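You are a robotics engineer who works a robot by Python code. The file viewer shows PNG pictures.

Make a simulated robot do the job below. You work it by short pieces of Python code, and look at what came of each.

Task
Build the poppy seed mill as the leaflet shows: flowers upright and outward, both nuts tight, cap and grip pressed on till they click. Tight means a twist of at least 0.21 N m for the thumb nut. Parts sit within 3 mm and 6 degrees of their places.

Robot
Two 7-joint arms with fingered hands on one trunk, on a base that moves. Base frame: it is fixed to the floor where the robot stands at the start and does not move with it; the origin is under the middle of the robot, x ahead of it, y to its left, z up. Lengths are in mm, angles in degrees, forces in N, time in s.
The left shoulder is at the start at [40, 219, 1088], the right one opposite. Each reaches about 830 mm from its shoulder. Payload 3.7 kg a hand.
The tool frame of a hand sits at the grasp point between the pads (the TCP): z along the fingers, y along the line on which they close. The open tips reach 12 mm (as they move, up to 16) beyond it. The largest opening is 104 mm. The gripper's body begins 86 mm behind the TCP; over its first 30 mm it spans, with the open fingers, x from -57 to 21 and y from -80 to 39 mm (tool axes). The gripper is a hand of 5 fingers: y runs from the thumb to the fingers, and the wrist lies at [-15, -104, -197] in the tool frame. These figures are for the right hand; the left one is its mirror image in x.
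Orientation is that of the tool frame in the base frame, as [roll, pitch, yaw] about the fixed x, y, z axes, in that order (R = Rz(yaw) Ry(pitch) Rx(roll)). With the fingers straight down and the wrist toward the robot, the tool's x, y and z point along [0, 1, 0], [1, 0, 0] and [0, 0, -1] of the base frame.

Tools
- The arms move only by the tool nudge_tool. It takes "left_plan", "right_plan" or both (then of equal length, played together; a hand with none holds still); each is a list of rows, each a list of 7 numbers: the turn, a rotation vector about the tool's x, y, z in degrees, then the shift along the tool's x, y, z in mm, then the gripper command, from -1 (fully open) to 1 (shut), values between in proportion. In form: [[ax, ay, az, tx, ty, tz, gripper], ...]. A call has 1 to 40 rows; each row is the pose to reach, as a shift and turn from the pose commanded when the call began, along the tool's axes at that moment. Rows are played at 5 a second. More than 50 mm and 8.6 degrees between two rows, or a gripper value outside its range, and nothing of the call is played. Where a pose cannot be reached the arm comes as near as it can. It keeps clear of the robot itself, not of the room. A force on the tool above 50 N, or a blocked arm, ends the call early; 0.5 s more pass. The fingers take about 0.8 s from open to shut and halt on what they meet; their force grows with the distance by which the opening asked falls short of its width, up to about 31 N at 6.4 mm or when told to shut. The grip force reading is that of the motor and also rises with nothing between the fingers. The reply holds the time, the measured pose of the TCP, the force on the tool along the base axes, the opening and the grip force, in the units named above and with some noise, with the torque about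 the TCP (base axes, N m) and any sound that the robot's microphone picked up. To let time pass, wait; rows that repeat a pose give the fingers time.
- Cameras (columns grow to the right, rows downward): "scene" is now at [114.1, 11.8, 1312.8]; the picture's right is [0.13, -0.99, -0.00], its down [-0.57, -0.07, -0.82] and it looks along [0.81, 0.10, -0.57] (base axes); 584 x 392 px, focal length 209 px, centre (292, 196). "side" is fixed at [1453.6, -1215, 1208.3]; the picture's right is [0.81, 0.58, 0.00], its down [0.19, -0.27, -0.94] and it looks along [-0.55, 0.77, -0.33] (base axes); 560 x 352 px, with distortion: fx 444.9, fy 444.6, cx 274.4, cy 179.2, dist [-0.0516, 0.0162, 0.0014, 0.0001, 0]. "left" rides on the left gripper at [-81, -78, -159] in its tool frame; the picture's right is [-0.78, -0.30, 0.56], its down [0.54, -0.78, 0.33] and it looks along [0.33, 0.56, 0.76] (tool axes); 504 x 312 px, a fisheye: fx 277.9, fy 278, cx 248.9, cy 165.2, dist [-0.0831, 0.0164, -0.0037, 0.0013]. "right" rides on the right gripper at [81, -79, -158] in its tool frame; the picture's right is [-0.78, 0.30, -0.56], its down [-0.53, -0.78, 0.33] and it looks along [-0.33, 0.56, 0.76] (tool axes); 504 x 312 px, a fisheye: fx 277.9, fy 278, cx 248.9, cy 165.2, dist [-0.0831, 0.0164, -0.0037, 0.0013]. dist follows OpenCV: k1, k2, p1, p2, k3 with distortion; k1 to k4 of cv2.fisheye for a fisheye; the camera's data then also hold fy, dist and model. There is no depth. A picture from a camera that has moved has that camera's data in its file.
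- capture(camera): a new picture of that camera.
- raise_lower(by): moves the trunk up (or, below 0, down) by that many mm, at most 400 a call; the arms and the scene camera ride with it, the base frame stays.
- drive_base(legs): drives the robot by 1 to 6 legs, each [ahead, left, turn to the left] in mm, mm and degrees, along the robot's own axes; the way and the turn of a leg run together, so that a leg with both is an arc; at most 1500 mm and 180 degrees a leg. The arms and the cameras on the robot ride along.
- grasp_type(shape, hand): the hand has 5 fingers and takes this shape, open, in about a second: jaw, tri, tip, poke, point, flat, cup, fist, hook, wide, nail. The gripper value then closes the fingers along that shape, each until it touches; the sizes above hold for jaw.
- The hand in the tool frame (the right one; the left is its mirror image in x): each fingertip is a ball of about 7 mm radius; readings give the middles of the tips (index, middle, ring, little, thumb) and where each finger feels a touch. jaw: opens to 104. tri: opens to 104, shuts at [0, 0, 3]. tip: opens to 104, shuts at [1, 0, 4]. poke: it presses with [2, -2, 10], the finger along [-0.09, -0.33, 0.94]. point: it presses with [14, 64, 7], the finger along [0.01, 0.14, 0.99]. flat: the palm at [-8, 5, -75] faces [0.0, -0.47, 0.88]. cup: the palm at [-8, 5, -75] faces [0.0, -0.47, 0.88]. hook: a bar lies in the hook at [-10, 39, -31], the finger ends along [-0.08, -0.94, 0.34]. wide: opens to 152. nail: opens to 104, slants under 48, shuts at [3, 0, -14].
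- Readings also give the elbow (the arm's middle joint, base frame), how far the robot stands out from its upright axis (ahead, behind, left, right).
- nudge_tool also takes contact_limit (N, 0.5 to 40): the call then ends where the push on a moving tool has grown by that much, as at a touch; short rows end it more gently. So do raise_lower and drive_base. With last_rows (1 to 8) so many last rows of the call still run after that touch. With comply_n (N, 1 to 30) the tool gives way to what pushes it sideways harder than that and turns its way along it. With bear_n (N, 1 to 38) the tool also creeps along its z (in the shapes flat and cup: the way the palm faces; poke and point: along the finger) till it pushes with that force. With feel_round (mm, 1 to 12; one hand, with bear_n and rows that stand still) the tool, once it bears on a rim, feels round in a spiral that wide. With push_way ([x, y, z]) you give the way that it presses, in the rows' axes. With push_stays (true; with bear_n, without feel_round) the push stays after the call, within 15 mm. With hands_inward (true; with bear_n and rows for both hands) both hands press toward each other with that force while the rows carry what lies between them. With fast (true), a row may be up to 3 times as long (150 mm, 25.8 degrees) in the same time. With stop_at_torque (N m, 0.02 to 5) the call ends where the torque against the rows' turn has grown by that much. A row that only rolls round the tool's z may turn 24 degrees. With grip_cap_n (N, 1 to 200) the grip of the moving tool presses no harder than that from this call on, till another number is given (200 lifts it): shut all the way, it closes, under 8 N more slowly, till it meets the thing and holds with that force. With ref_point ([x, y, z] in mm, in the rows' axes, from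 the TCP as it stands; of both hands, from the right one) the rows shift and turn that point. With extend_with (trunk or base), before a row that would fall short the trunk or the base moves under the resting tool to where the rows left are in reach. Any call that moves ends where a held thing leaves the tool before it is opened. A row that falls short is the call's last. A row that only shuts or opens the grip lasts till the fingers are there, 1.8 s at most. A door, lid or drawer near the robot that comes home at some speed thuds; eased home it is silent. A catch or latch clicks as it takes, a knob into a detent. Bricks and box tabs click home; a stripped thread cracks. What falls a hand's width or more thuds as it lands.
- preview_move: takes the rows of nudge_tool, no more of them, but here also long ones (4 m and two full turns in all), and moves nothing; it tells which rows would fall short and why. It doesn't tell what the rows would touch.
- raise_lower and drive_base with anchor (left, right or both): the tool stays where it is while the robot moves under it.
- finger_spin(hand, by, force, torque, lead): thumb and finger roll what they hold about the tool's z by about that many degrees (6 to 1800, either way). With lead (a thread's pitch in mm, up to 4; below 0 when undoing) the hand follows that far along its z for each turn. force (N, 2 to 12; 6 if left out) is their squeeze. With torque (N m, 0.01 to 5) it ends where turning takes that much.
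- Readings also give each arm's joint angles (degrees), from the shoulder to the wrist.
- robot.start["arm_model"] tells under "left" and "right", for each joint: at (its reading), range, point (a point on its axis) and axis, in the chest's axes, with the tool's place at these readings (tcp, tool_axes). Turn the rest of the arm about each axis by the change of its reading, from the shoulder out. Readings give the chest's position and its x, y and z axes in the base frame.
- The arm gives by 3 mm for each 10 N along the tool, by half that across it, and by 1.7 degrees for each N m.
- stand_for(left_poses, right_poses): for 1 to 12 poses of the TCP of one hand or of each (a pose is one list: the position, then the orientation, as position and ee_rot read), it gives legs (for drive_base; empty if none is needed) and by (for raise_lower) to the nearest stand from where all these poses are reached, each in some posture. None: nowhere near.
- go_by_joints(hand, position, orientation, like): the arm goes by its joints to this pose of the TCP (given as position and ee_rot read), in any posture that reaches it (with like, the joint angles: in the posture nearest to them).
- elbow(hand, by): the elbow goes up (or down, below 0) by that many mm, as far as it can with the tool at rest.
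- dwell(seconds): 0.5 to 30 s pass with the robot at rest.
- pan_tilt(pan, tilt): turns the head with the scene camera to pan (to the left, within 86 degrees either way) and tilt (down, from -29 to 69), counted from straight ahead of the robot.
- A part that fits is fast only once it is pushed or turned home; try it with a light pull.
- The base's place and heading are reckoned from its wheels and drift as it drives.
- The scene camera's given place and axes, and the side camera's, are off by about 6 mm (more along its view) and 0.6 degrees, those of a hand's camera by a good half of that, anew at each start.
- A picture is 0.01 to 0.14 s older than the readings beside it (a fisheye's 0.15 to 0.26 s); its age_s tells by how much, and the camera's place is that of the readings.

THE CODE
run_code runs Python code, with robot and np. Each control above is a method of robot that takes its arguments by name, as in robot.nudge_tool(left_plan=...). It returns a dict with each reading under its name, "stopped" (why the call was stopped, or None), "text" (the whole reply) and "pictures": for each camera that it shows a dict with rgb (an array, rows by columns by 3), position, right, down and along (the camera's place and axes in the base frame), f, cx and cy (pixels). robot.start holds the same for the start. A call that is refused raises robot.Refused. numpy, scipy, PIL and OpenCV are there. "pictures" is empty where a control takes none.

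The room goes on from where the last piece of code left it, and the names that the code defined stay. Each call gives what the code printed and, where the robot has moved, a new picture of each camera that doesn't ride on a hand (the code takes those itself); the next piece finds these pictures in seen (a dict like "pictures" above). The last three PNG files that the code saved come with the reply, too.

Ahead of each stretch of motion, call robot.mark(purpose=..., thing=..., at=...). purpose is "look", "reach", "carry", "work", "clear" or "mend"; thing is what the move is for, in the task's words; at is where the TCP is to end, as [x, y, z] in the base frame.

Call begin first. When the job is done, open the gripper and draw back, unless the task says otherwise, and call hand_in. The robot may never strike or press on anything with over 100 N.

Request:
begin()

```text
The code runs in /workdir/runs/start0.
t: 0.0
left_position: [383.8, 185.9, 1074.3]
left_ee_rot: [-179.8, 0.1, 89.9]
left_wrist_force: [0.5, -0.4, 0.1]
left_wrist_torque: [0.01, 0.03, 0.0]
left_grip_width: 103.6
left_gripper_force: 0.0
left_shape: jaw
left_fingertips: [[-5.1, 58.2, 2.4], [10.9, 59.2, 4.6], [28.1, 60.2, 0.3], [43.1, 56.3, -18.9], [-0.2, -59.9, 2.3]]
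left_joint angles: [96.9, 50.3, -53.7, 128.5, 82.3, -110.9, 70.7]
left_elbow: [253.6, 450.5, 1127.0]
right_position: [416.6, -196.2, 1120.3]
right_ee_rot: [-179.9, 0.0, 89.9]
right_wrist_force: [-0.1, -0.3, 0.7]
right_wrist_torque: [-0.01, -0.04, 0.0]
right_grip_width: 103.6
right_gripper_force: 0.0
right_shape: jaw
right_fingertips: [[6.1, 58.4, 2.8], [-10.7, 58.7, 4.0], [-27.9, 59.6, 0.7], [-43.7, 56.9, -18.9], [0.3, -58.5, 2.0]]
right_joint angles: [98.3, 45.8, -49.6, 116.5, -100.4, 115.1, -118.6]
right_elbow: [266.1, -436.5, 1132.6]
trunk travel left (down, up): [-325.0, 146.0]
robot x, y, heading: [-2.2, -1.1, -0.2]
stands out: [493.0, 387.0, 527.0, 512.0]
chest position: [1.1, 0.5, 1086.5]
chest axes: [[1.0, 0.0, -0.0014], [0.0, 1.0, 0.0], [0.0014, 0.0, 1.0]]
head pan, tilt: [7.3, 34.8]
at 0 s; pictures: scene, side
```

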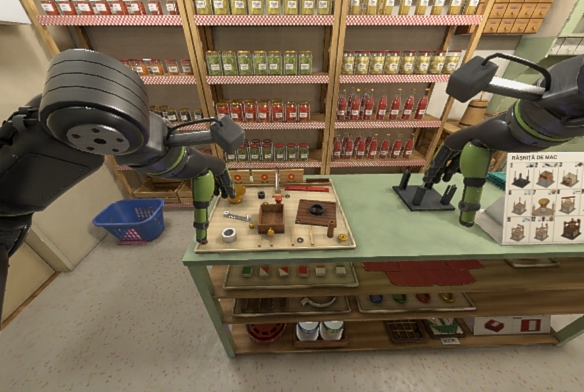

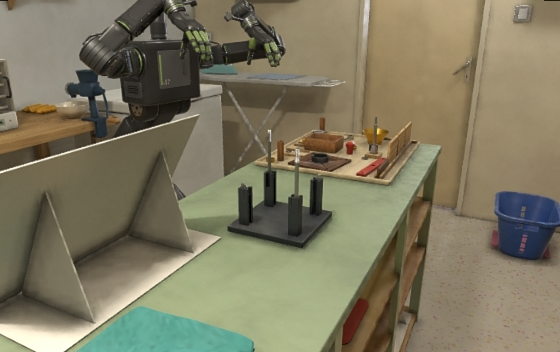

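```python
from PIL import Image
import cv2, json
def save(p,name,scale=3,crop=None):
    im=Image.fromarray(np.asarray(p['rgb']).astype(np.uint8))
    if crop: im=im.crop(crop)
    im=im.resize((int(im.width*scale),int(im.height*scale)),Image.LANCZOS)
    im.save(name)
print(robot.start.keys())
for c in ['scene','left','right']:
    r=robot.capture(camera=c)
    print(r.keys())
    p=r['pictures'][c]
    print({k:v for k,v in p.items() if k!='rgb'})
    save(p,c+'.png',3)
print(robot.start['arm_model'])
print([m for m in dir(robot) if not m.startswith('_')])
```

```text
dict_keys(['stopped', 'text', 't', 'left_position', 'left_ee_rot', 'left_wrist_force', 'left_wrist_torque', 'left_grip_width', 'left_gripper_force', 'left_shape', 'left_fingertips', 'left_joint angles', 'left_elbow', 'right_position', 'right_ee_rot', 'right_wrist_force', 'right_wrist_torque', 'right_grip_width', 'right_gripper_force', 'right_shape', 'right_fingertips', 'right_joint angles', 'right_elbow', 'trunk travel left (down, up)', 'robot x, y, heading', 'stands out', 'chest position', 'chest axes', 'head pan, tilt', 'pictures', 'arm_model'])
dict_keys(['stopped', 'text', 'taken', 'pictures'])
{'position': array([ 114.1,   11.8, 1312.8]), 'right': array([ 1.264e-01, -9.920e-01, -1.000e-04]), 'down': array([-0.567 , -0.0721, -0.8205]), 'along': array([ 0.814 ,  0.1038, -0.5716]), 'f': 208.8, 'cx': 292.0, 'cy': 196.0, 'age_s': 0.034}
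dict_keys(['stopped', 'text', 'taken', 'pictures'])
{'position': array([ 306.1,  105. , 1232.4]), 'right': array([-0.299 , -0.7752, -0.5565]), 'down': array([-0.7769,  0.5363, -0.3297]), 'along': array([ 0.5541,  0.3338, -0.7626]), 'f': 277.9, 'cx': 248.9, 'cy': 165.2, 'fy': 278.0, 'dist': array([-0.0831,  0.0164, -0.0037,  0.0013]), 'model': 'fisheye', 'age_s': 0.219}
dict_keys(['stopped', 'text', 'taken', 'pictures'])
{'position': array([ 340.5, -115. , 1279. ]), 'right': array([ 0.2975, -0.7761,  0.5561]), 'down': array([-0.7761, -0.5358, -0.3326]), 'along': array([ 0.5561, -0.3326, -0.7617]), 'f': 277.9, 'cx': 248.9, 'cy': 165.2, 'fy': 278.0, 'dist': array([-0.0831,  0.0164, -0.0037,  0.0013]), 'model': 'fisheye', 'age_s': 0.177}
{'left': {'at': [96.88, 50.26, -53.66, 128.46, 82.28, -110.9, 70.73], 'range': [[-66.0, 170.0], [-23.0, 147.0], [-147.0, 147.0], [2.0, 144.0], [-164.0, 164.0], [-115.0, 115.0], [-172.0, 172.0]], 'point': [[38.5, 150.6, 0.6], [38.5, 219.1, 0.7], [98.9, 292.3, 8.0], [250.6, 452.7, 38.5], [270.2, 375.7, 92.1], [276.3, 200.2, 185.9], [309.4, 200.2, 142.0]], 'axis': [[0.0, -1.0, 0.0], [-0.1211, 0.0, 0.9926], [-0.6347, -0.7689, -0.0775], [0.5498, -0.3788, -0.7444], [-0.0305, 0.8815, -0.4712], [-0.7533, -0.3301, -0.5689], [-0.6029, 0.0009, 0.7978]], 'slides': [False, False, False, False, False, False, False], 'tcp': [381.0, 185.0, -11.2], 'tool_axes': [[0.0004, 1.0, -0.0008], [1.0, -0.0004, 0.0014], [0.0014, -0.0008, -1.0]]}, 'right': {'at': [98.33, 45.76, -49.6, 116.53, -100.36, 115.08, -118.59], 'range': [[-66.0, 170.0], [-23.0, 147.0], [-147.0, 147.0], [2.0, 144.0], [-164.0, 164.0], [-115.0, 115.0], [-172.0, 172.0]], 'point': [[38.5, -150.7, 0.6], [38.5, -219.2, 0.6], [104.1, -287.4, 10.3], [266.3, -435.8, 47.4], [291.0, -369.4, 111.8], [308.9,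 -211.0, 231.2], [342.1, -211.0, 187.3]], 'axis': [[0.0, -1.0, 0.0], [0.1463, 0.0, -0.9892], [0.6902, -0.7164, 0.102], [-0.5707, -0.4521, 0.6855], [0.0898, 0.7954, 0.5994], [-0.7003, 0.4784, -0.5298], [0.6033, 0.0, -0.7975]], 'slides': [False, False, False, False, False, False, False], 'tcp': [413.7, -196.0, 34.1], 'tool_axes': [[-0.0001, 1.0, -0.0001], [1.0, 0.0001, 0.0019], [0.0019, -0.0001, -1.0]]}}
['Refused', 'start']
at 0 s; pictures: scene.png, left.png, right.png
```

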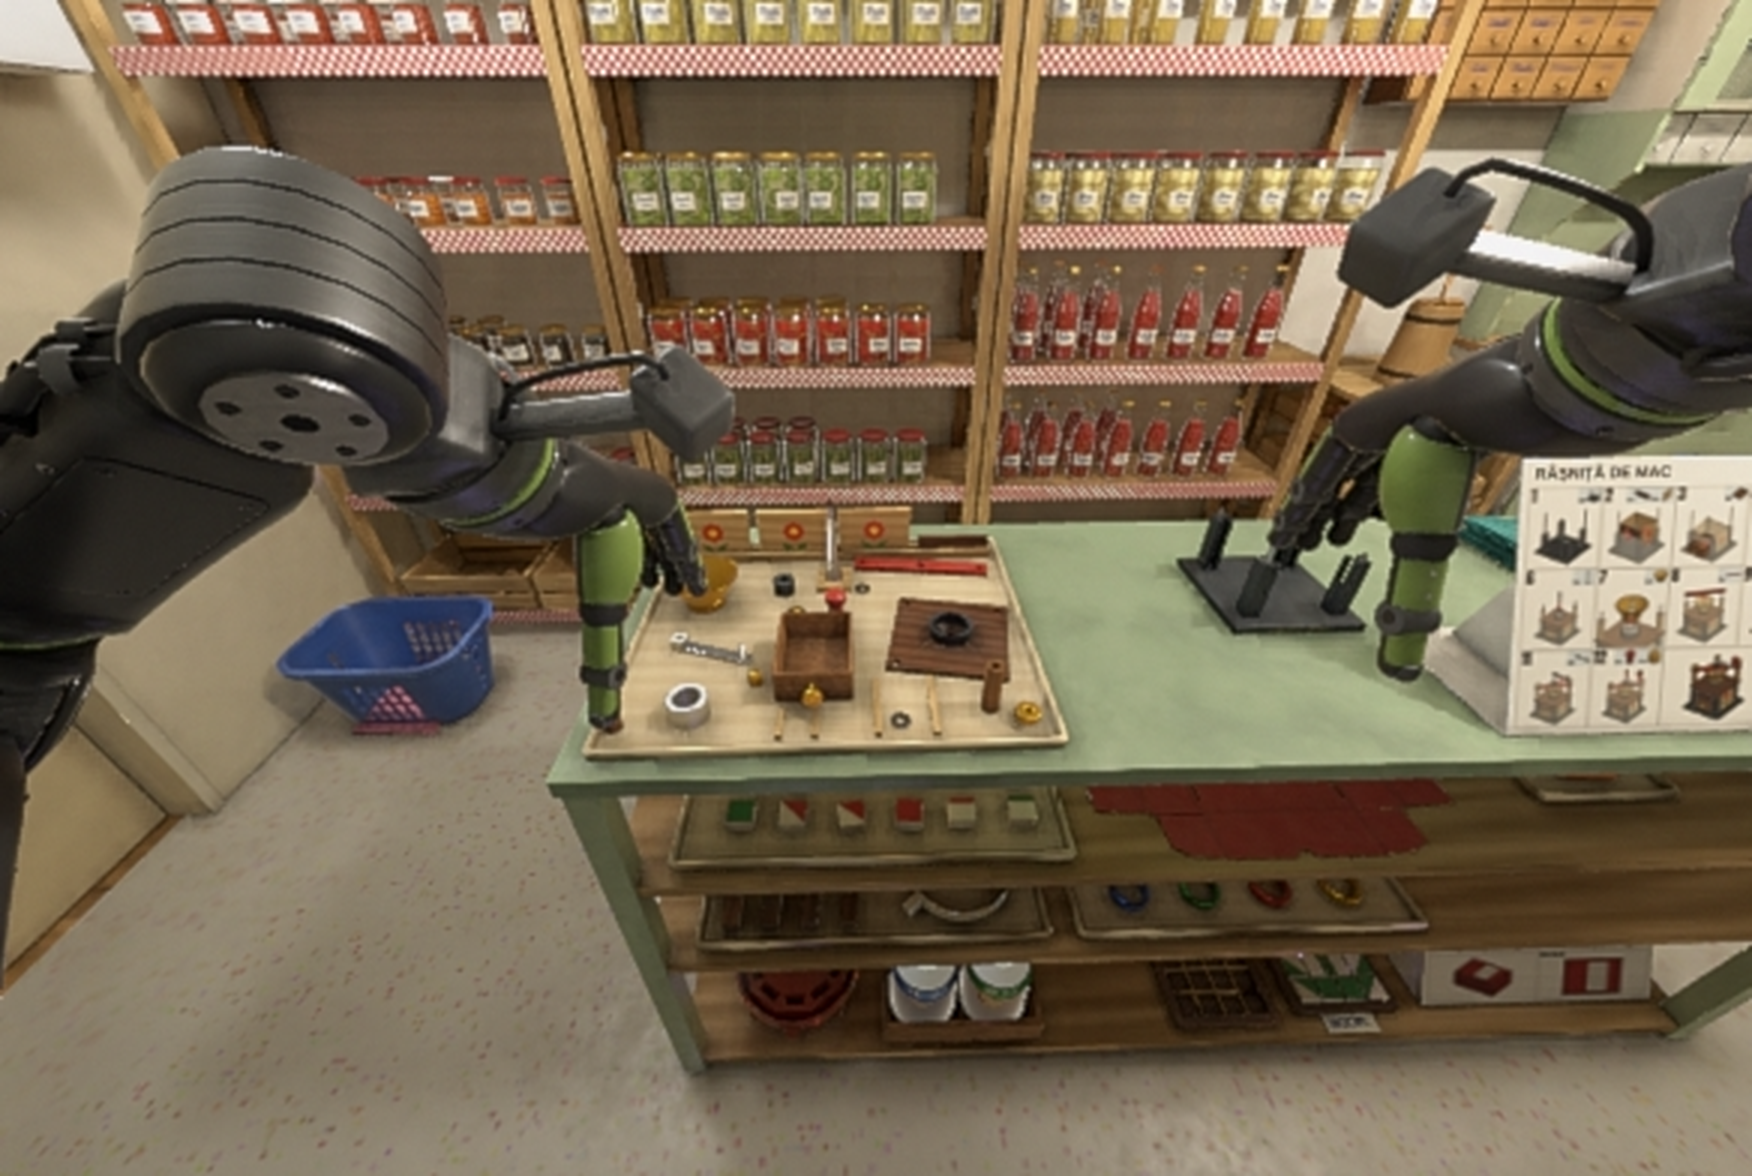

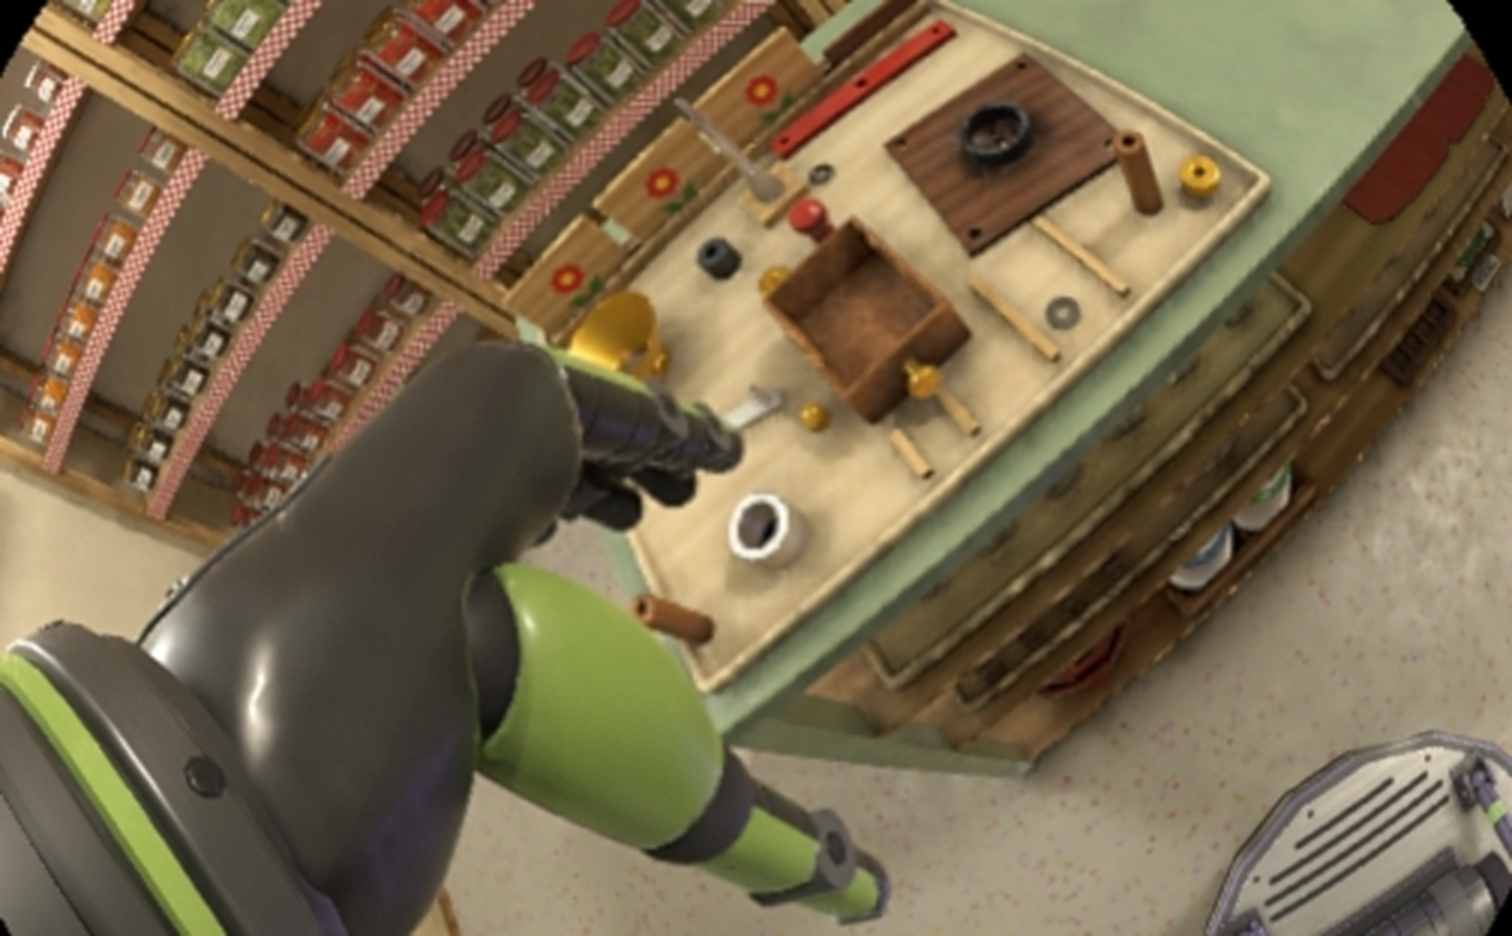

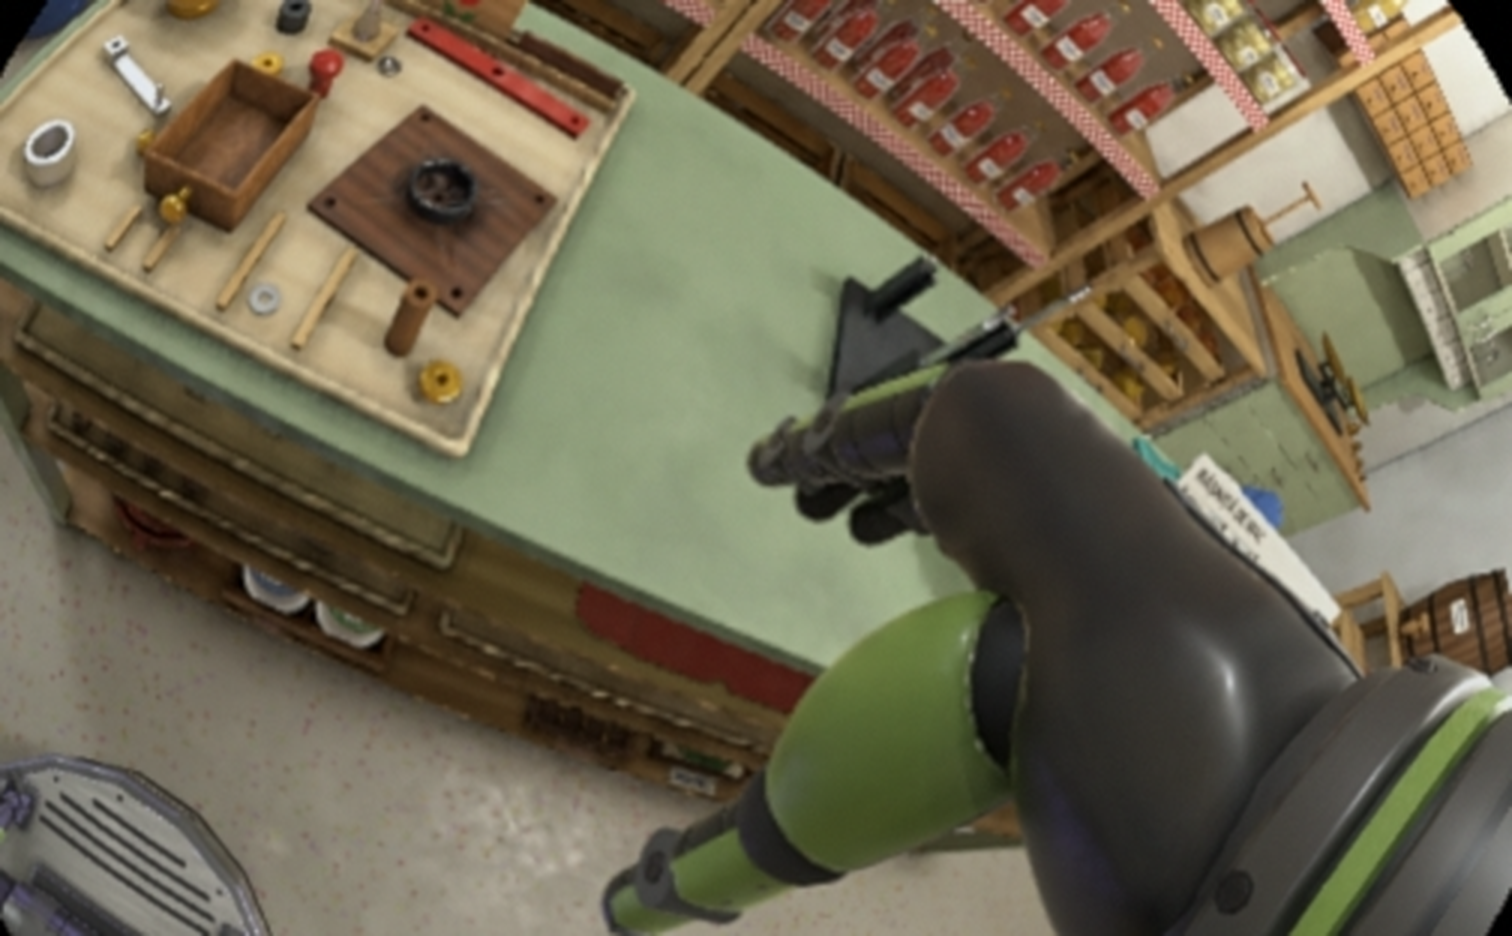

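```python
from scipy.spatial.transform import Rotation as Rot
def grab(c,n=4):
    ims=[]
    for i in range(n):
        p=robot.capture(camera=c)['pictures'][c]
        ims.append(np.asarray(p['rgb']).astype(np.float32))
    q=dict(p); q['rgb']=np.mean(ims,0).clip(0,255).astype(np.uint8)
    return q
def Kd(p):
    K=np.array([[p['f'],0,p['cx']],[0,p.get('fy',p['f']),p['cy']],[0,0,1.]])
    return K,np.array(p['dist'],float) if 'dist' in p else None
def Rc(p): return np.array([p['right'],p['down'],p['along']],float).T
def ray(p,uv):
    K,d=Kd(p); uv=np.array(uv,float).reshape(-1,1,2)
    if p.get('model')=='fisheye': n=cv2.fisheye.undistortPoints(uv,K,d).reshape(-1,2)
    elif d is not None: n=cv2.undistortPoints(uv,K,d).reshape(-1,2)
    else: n=(uv.reshape(-1,2)-K[:2,2])/np.array([K[0,0],K[1,1]])
    v=np.c_[n,np.ones(len(n))]@Rc(p).T
    v/=np.linalg.norm(v,axis=1)[:,None]
    return v[0] if len(v)==1 else v
def proj(p,X):
    K,d=Kd(p); X=np.array(X,float); one=X.ndim==1
    Xc=(X.reshape(-1,3)-p['position'])@Rc(p)
    if p.get('model')=='fisheye':
        r=np.hypot(Xc[:,0],Xc[:,1]); th=np.arctan2(r,Xc[:,2])
        td=th*(1+d[0]*th**2+d[1]*th**4+d[2]*th**6+d[3]*th**8)
        n=Xc[:,:2]*(td/np.maximum(r,1e-9))[:,None]
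    else:
        n=Xc[:,:2]/Xc[:,2:]
        if d is not None:
            r2=(n**2).sum(1); k=1+d[0]*r2+d[1]*r2**2+d[4]*r2**3
            x,y=n[:,0],n[:,1]
            n=np.c_[x*k+2*d[2]*x*y+d[3]*(r2+2*x*x), y*k+d[2]*(r2+2*y*y)+2*d[3]*x*y]
    uv=n*np.array([K[0,0],K[1,1]])+K[:2,2]
    return uv[0] if one else uv
def onz(p,uv,z):
    v=ray(p,uv); o=np.array(p['position'],float)
    if v.ndim==1: return o+v*(z-o[2])/v[2]
    return o+v*((z-o[2])/v[:,2])[:,None]
def tri(obs):
    A=np.zeros((3,3));b=np.zeros(3)
    for p,uv in obs:
        v=ray(p,uv);M=np.eye(3)-np.outer(v,v);A+=M;b+=M@p['position']
    X=np.linalg.solve(A,b)
    return X.round(1),[ (proj(p,X)-uv).round(1) for p,uv in obs]
S0=grab('scene');L0=grab('left');R0=grab('right');D0=grab('side')
def s3(u,v): return ((u+.5)/3-.5,(v+.5)/3-.5)
print('washer',tri([(S0,s3(901,719)),(L0,s3(1063,313)),(R0,s3(264,298))]))
print('thumbnut',tri([(S0,s3(1028,708)),(L0,s3(1199,173)),(R0,s3(441,380))]))
print('tray corner',tri([(S0,s3(1067,741)),(L0,s3(1268,180)),(R0,s3(462,452))]))
for n,uv in dict(leafBL=(1508,733),jigFL=(1233,632),jigFR=(1362,627),jigBL=(1178,562),tableFL=(550,783),tableF=(1700,755),tableB=(1150,520)).items():
    print(n,onz(S0,s3(*uv),830))
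save(S0,'a.png',10,(495,145,584,250))
save(D0,'b.png',6,(200,100,460,260))
```

```text
washer (array([599.2,  49.5, 799.6]), [array([-0.8, -0.1]), array([ 0.5, -0.6]), array([0.3, 0.5])])
thumbnut (array([619.9, -88.7, 811.6]), [array([-0.6,  0.3]), array([ 0.4, -0.7]), array([ 0.3, -0.1])])
tray corner (array([ 590.2, -128.1,  800.6]), [array([-0.9, -0.4]), array([0.6, 0.2]), array([0.8, 0.5])])
leafBL [ 629.07007949 -567.35286849  830.        ]
jigFL [ 765.21856922 -345.64401135  830.        ]
jigFR [ 795.7980115  -507.66381764  830.        ]
jigBL [ 923.60568284 -321.09552077  830.        ]
tableFL [448.81387505 362.25089412 830.        ]
tableF [ 621.76515683 -733.75083453  830.        ]
tableB [1048.62039573 -309.81910324  830.        ]
at 0 s; pictures: a.png, b.png
```

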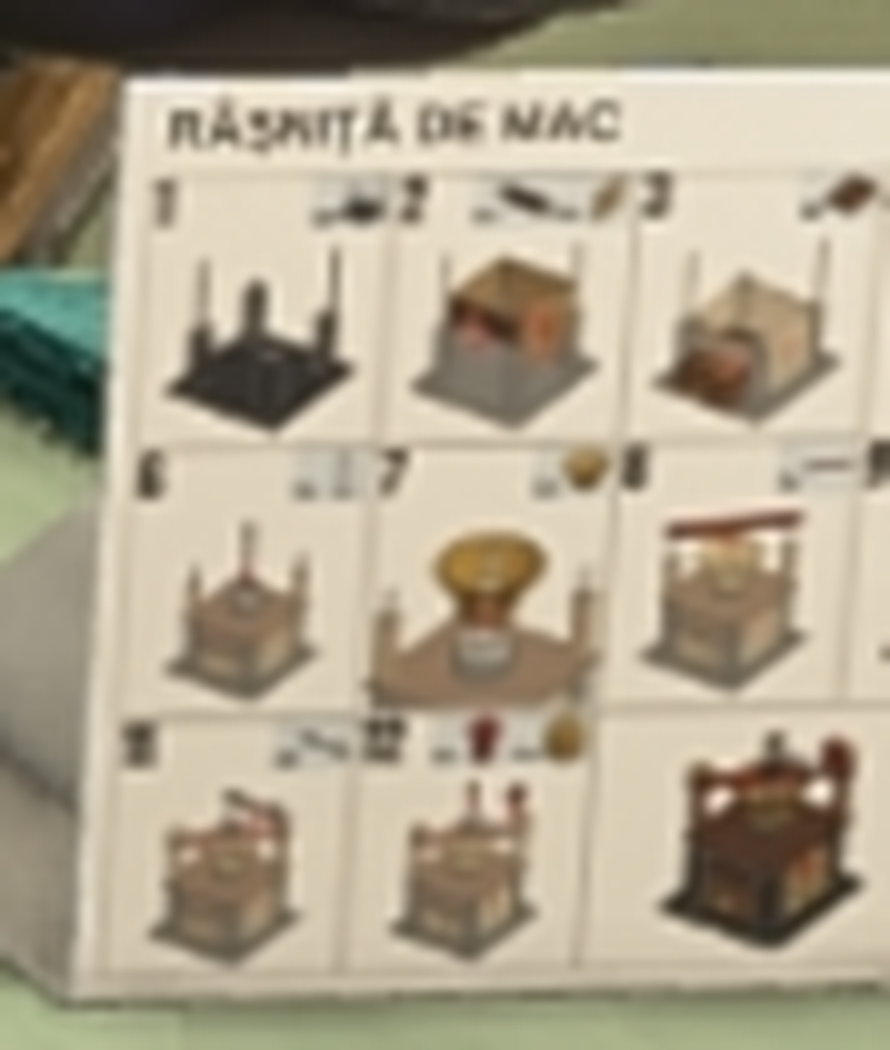

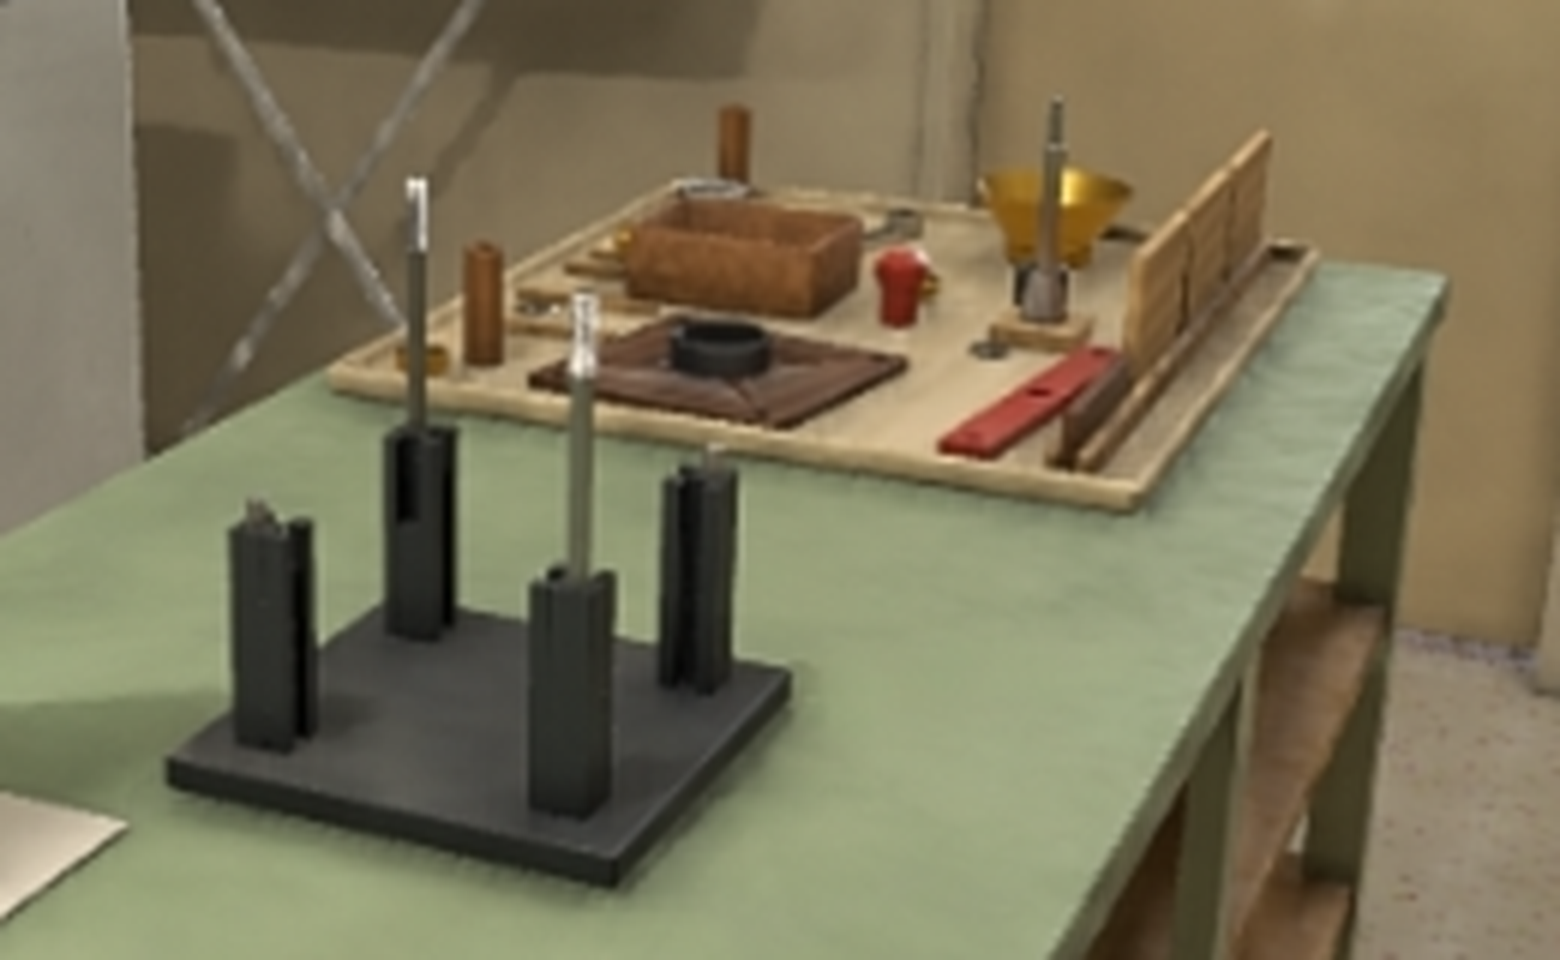

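```python
def s6(u,v): return (200+(u+.5)/6-.5,100+(v+.5)/6-.5)
print('jigFL',tri([(S0,s3(1233,629)),(D0,s6(400,600))]))
print('jigFR',tri([(S0,s3(1362,622)),(D0,s6(167,762))]))
print('jigBL',tri([(S0,s3(1178,561)),(D0,s6(790,671))]))
print('trayFR',tri([(S0,s3(1067,741)),(D0,s6(328,372))]))
print('trayBR',tri([(S0,s3(991,538)),(D0,s6(1138,488)),(R0,s3(632,90))]))
print('tableFL',tri([(S0,s3(550,783)),(L0,s3(700,750))]))
zt=790
pts={n:onz(S0,s3(*uv),zt) for n,uv in dict(leafBL=(1508,733),tableFL=(550,783),tableF1=(1000,772),tableF=(1700,755),tableB=(1150,520)).items()}
for k,v in pts.items(): print(k,v.round())
d=pts['tableFL']-pts['tableF']; print(np.degrees(np.arctan2(d[1],d[0]))-90)
# base outline
print('basefront',tri([(L0,s3(1430,735)),(R0,s3(60,760))]))
for z in (150,200,250,300):
    print(z,[onz(L0,s3(*uv),z).round()[:2] for uv in [(1210,930),(1250,825),(1330,765),(1430,735),(1500,745)]],[onz(R0,s3(*uv),z).round()[:2] for uv in [(0,770),(60,760),(170,795),(240,870),(270,930)]])
save(D0,'b.png',3)
```

```text
jigFL (array([ 829.6, -379. ,  787.7]), [array([-0.1, -0.1]), array([-0.1,  0.1])])
jigFR (array([ 860.3, -557. ,  790.7]), [array([0.7, 0.4]), array([ 1.3, -0.3])])
jigBL (array([ 999.5, -350.9,  787.6]), [array([-0.2, -0.2]), array([-0.4,  0.3])])
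trayFR (array([ 601.4, -134.9,  786.8]), [array([0.1, 0.1]), array([ 0.2, -0.1])])
trayBR (array([1028.5,  -58.5,  788.5]), [array([-0.7,  0.3]), array([ 0.4, -0.6]), array([1. , 0.8])])
tableFL (array([481.9, 399. , 782.8]), [array([-0.7, -0.2]), array([ 0.9, -0.5])])
leafBL [ 672. -615.  790.]
tableFL [477. 391. 790.]
tableF1 [548. -60. 790.]
tableF [ 664. -796.  790.]
tableB [1126. -336.  790.]
8.967443223431289
basefront (array([ 2.726e+02, -1.000e-01,  8.082e+02]), [array([-2.3, -4.2]), array([-1.6,  4.1])])
150 [array([142., 205.]), array([245., 106.]), array([253., -22.]), array([ 200., -165.]), array([ 119., -255.])] [array([122., 241.]), array([197., 161.]), array([256.,  -4.]), array([ 218., -131.]), array([ 161., -198.])]
200 [array([150., 200.]), array([248., 106.]), array([256., -16.]), array([ 205., -153.]), array([ 127., -238.])] [array([132., 225.]), array([204., 149.]), array([259.,  -9.]), array([ 224., -130.]), array([ 169., -194.])]
250 [array([157., 196.]), array([251., 106.]), array([258., -10.]), array([ 210., -140.]), array([ 136., -222.])] [array([142., 209.]), array([210., 137.]), array([263., -14.]), array([ 229., -130.]), array([ 177., -191.])]
300 [array([165., 191.]), array([254., 106.]), array([261.,  -4.]), array([ 215., -128.]), array([ 145., -205.])] [array([151., 194.]), array([216., 124.]), array([267., -19.]), array([ 234., -129.]), array([ 185., -187.])]
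at 0 s; pictures: b.png
```

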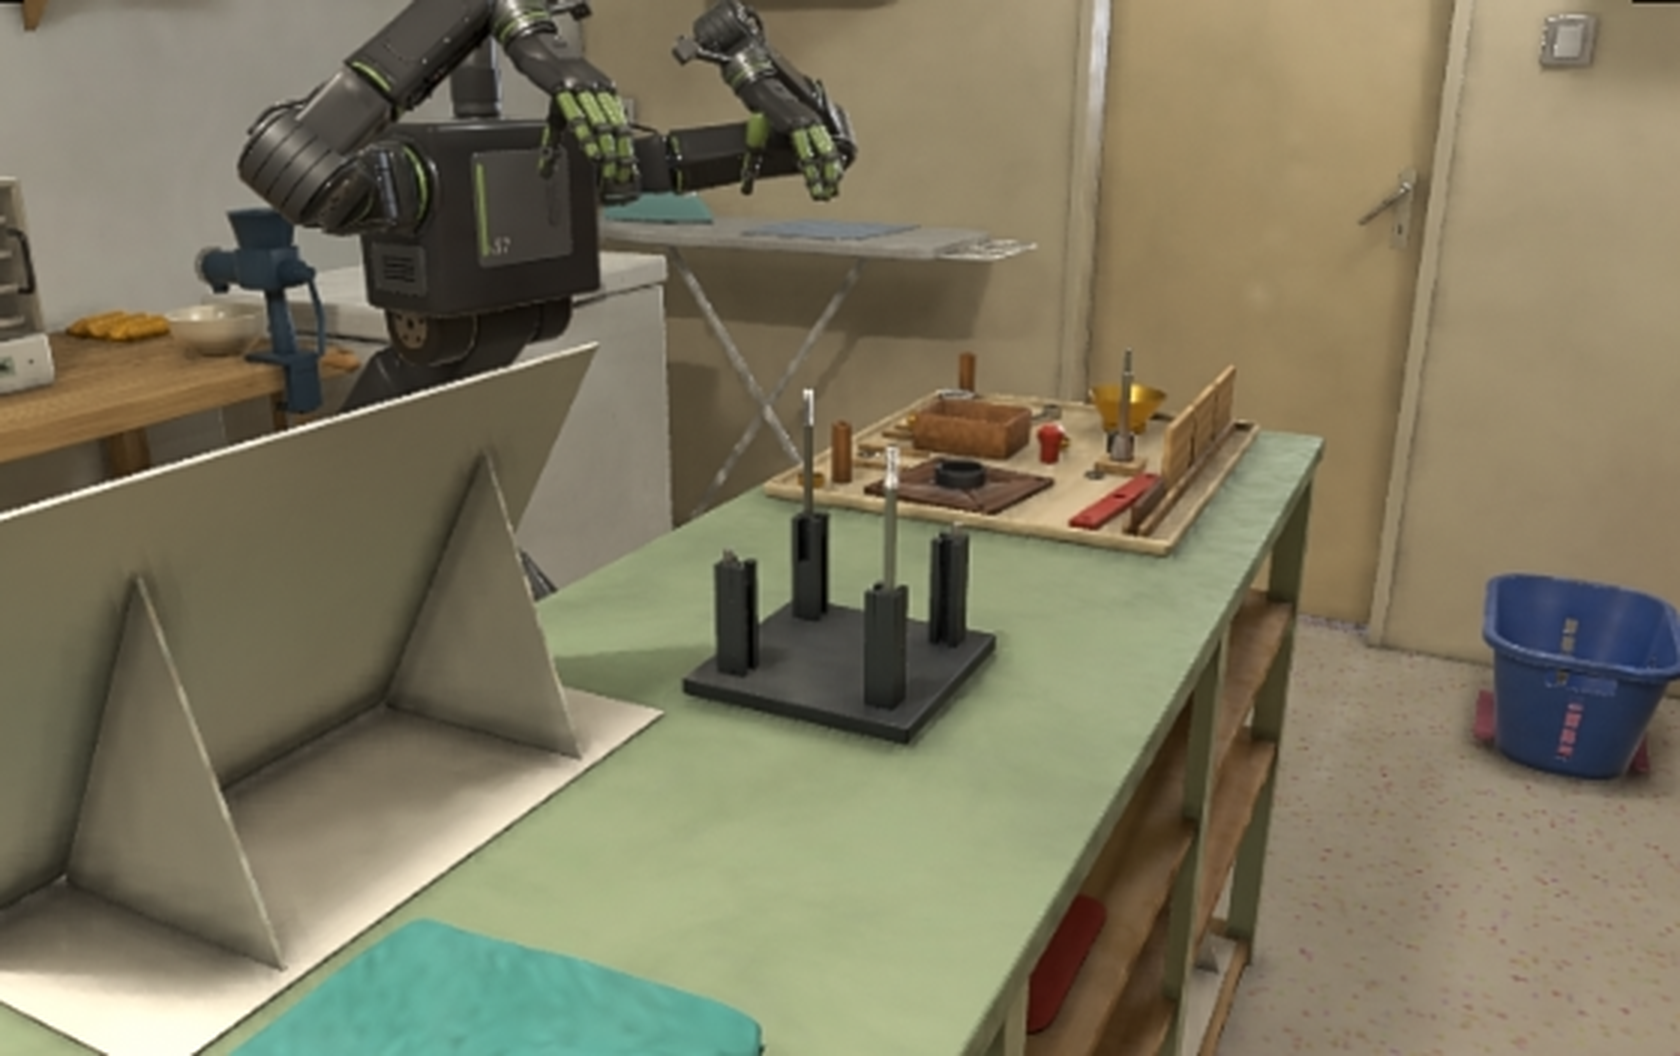

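```python
print('leafTL',tri([(S0,s3(1523,459)),(D0,s3(598,345)),(R0,s3(1203,455))]))
print('leaf top',[onz(D0,s3(*uv),1045).round() for uv in [(598,345),(0,515)]])
print('leafBL',onz(S0,s3(1508,733),780), 'stand corner',onz(D0,s3(663,714),780))
print('table back', [onz(D0,s3(*uv),780).round() for uv in [(1324,440),(1100,820),(975,1040)]])
def Rm(rpy): return Rot.from_euler('xyz',rpy,degrees=True).as_matrix()
def rpy(R): return Rot.from_matrix(R).as_euler('xyz',degrees=True)
def Rz(a): return Rot.from_euler('z',a,degrees=True).as_matrix()
def Ry(a): return Rot.from_euler('y',a,degrees=True).as_matrix()
def Rx(a): return Rot.from_euler('x',a,degrees=True).as_matrix()
ST=dict(robot.start)
def upd(r):
    for k,v in r.items():
        if k not in('pictures',): ST[k]=v
    return r
def pose(h): return np.array(ST[h+'_position'],float),Rm(ST[h+'_ee_rot'])
# arm model
AM=robot.start['arm_model']
def fk(h,q,full=False):
    m=AM[h];R=np.eye(3);t=np.zeros(3);pts=[]
    for i in range(7):
        a=np.array(m['axis'][i]);a/=np.linalg.norm(a);p=np.array(m['point'][i])
        pts.append(R@p+t)
        Ri=Rot.from_rotvec(a*np.radians(q[i]-m['at'][i])).as_matrix()
        t=R@(p-Ri@p)+t;R=R@Ri
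    P=R@np.array(m['tcp'])+t;T=R@np.array(m['tool_axes']).T
    return (P,T,pts) if full else (P,T)
print(fk('left',AM['left']['at']))
print(robot.stand_for(right_poses=[[930,-454,900,180,0,99.5]],left_poses=[[930,-454,900,180,0,99.5],[950,350,860,180,0,99.5]]))
```

```text
leafTL (array([ 826.8, -597.4, 1039.7]), [array([0.1, 1.1]), array([-0.8, -0.3]), array([ 0.3, -1.7])])
leaf top [array([ 850., -618., 1045.]), array([  899., -1003.,  1045.])]
leafBL [ 682.40169502 -627.33141742  780.        ] stand corner [ 868.27604162 -592.52147812  780.        ]
table back [array([1032.,  441.,  780.]), array([1179., -544.,  780.]), array([1215., -759.,  780.])]
(array([381. , 185. , -11.2]), array([[ 4.0e-04,  1.0e+00,  1.4e-03],
       [ 1.0e+00, -4.0e-04, -8.0e-04],
       [-8.0e-04,  1.4e-03, -1.0e+00]]))
{'stopped': None, 'text': 'legs: None\nby: None', 'legs': None, 'by': None, 'pictures': {}}
at 0 s; pictures: scene, side
```

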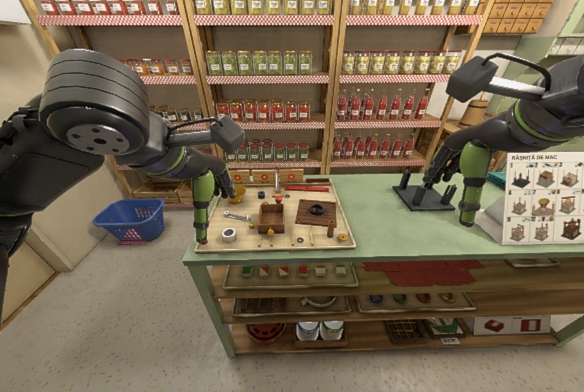

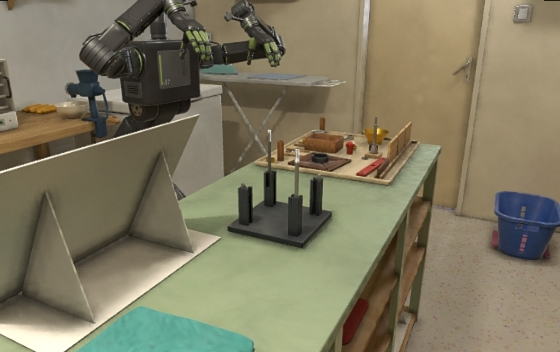

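```python
HB=9.5
RB=Rz(HB)
def W(p): return RB@np.array(p,float)      # bench -> base frame
def B(p): return np.array(p,float)@RB      # base -> bench frame
robot.mark(purpose='look',thing='leaflet',at=W([652,-646,1120]).round().tolist())
d=Rz(-4.85)@(W([235,-450,0])-np.array([-2.2,-1.1,0]))
r=upd(robot.drive_base(legs=[[float(d[0]),float(d[1]),9.7]]))
print(r['text'])
print(B([*ST['robot x, y, heading'][:2],0]))
```

```text
t: 3.6
left_position: [659.2, -173.4, 1074.4]
left_ee_rot: [-179.8, 0.1, 99.0]
left_wrist_force: [-0.6, -0.4, 0.7]
left_wrist_torque: [0.01, 0.01, 0.0]
left_grip_width: 103.6
left_gripper_force: 0.0
left_shape: jaw
left_fingertips: [[-5.1, 58.2, 2.4], [10.9, 59.2, 4.6], [28.1, 60.2, 0.3], [43.1, 56.3, -18.9], [-0.2, -59.9, 2.3]]
left_joint angles: [96.9, 50.2, -53.7, 128.4, 82.3, -110.9, 70.7]
left_elbow: [486.5, 68.5, 1125.8]
right_position: [751.7, -545.6, 1119.1]
right_ee_rot: [-179.9, 0.1, 99.0]
right_wrist_force: [0.1, -0.1, 0.1]
right_wrist_torque: [-0.01, 0.0, -0.03]
right_grip_width: 103.6
right_gripper_force: 0.0
right_shape: jaw
right_fingertips: [[6.1, 58.4, 2.8], [-10.7, 58.7, 4.0], [-27.9, 59.6, 0.7], [-43.7, 56.9, -18.9], [0.3, -58.5, 2.0]]
right_joint angles: [98.3, 45.7, -49.6, 116.5, -100.3, 115.1, -118.6]
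right_elbow: [641.7, -805.9, 1133.8]
trunk travel left (down, up): [-325.0, 146.0]
robot x, y, heading: [308.2, -417.9, 9.1]
stands out: [493.0, 387.0, 527.0, 512.0]
chest position: [310.7, -416.1, 1086.8]
chest axes: [[0.9878, 0.156, -0.0014], [-0.156, 0.9878, 0.0], [0.0014, 0.0003, 1.0]]
head pan, tilt: [7.3, 34.8]
[ 234.9998279  -463.03642501    0.        ]
at 4 s; pictures: scene, side
```

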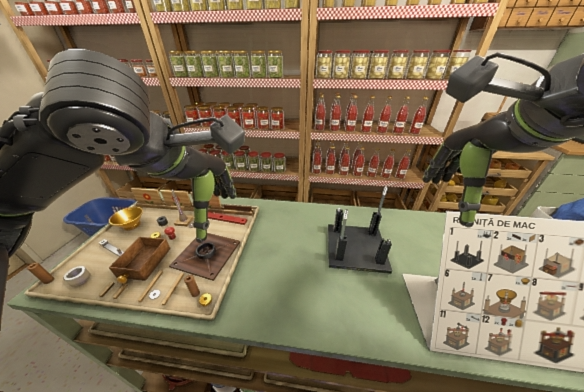

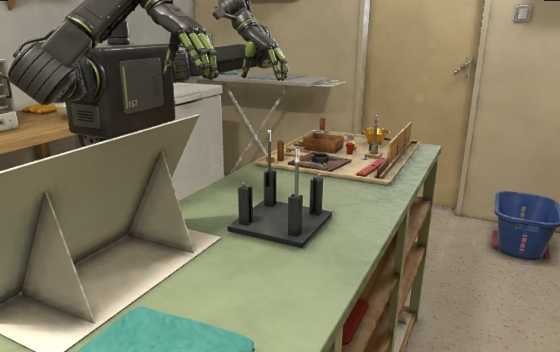

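```python
S1=grab('scene',6);L1=grab('left');R1=grab('right')
save(S1,'a.png',8,(425,205,584,380))
save(L1,'left.png',3);save(R1,'right.png',3)
```

```text
at 4 s; pictures: a.png, left.png, right.png
```

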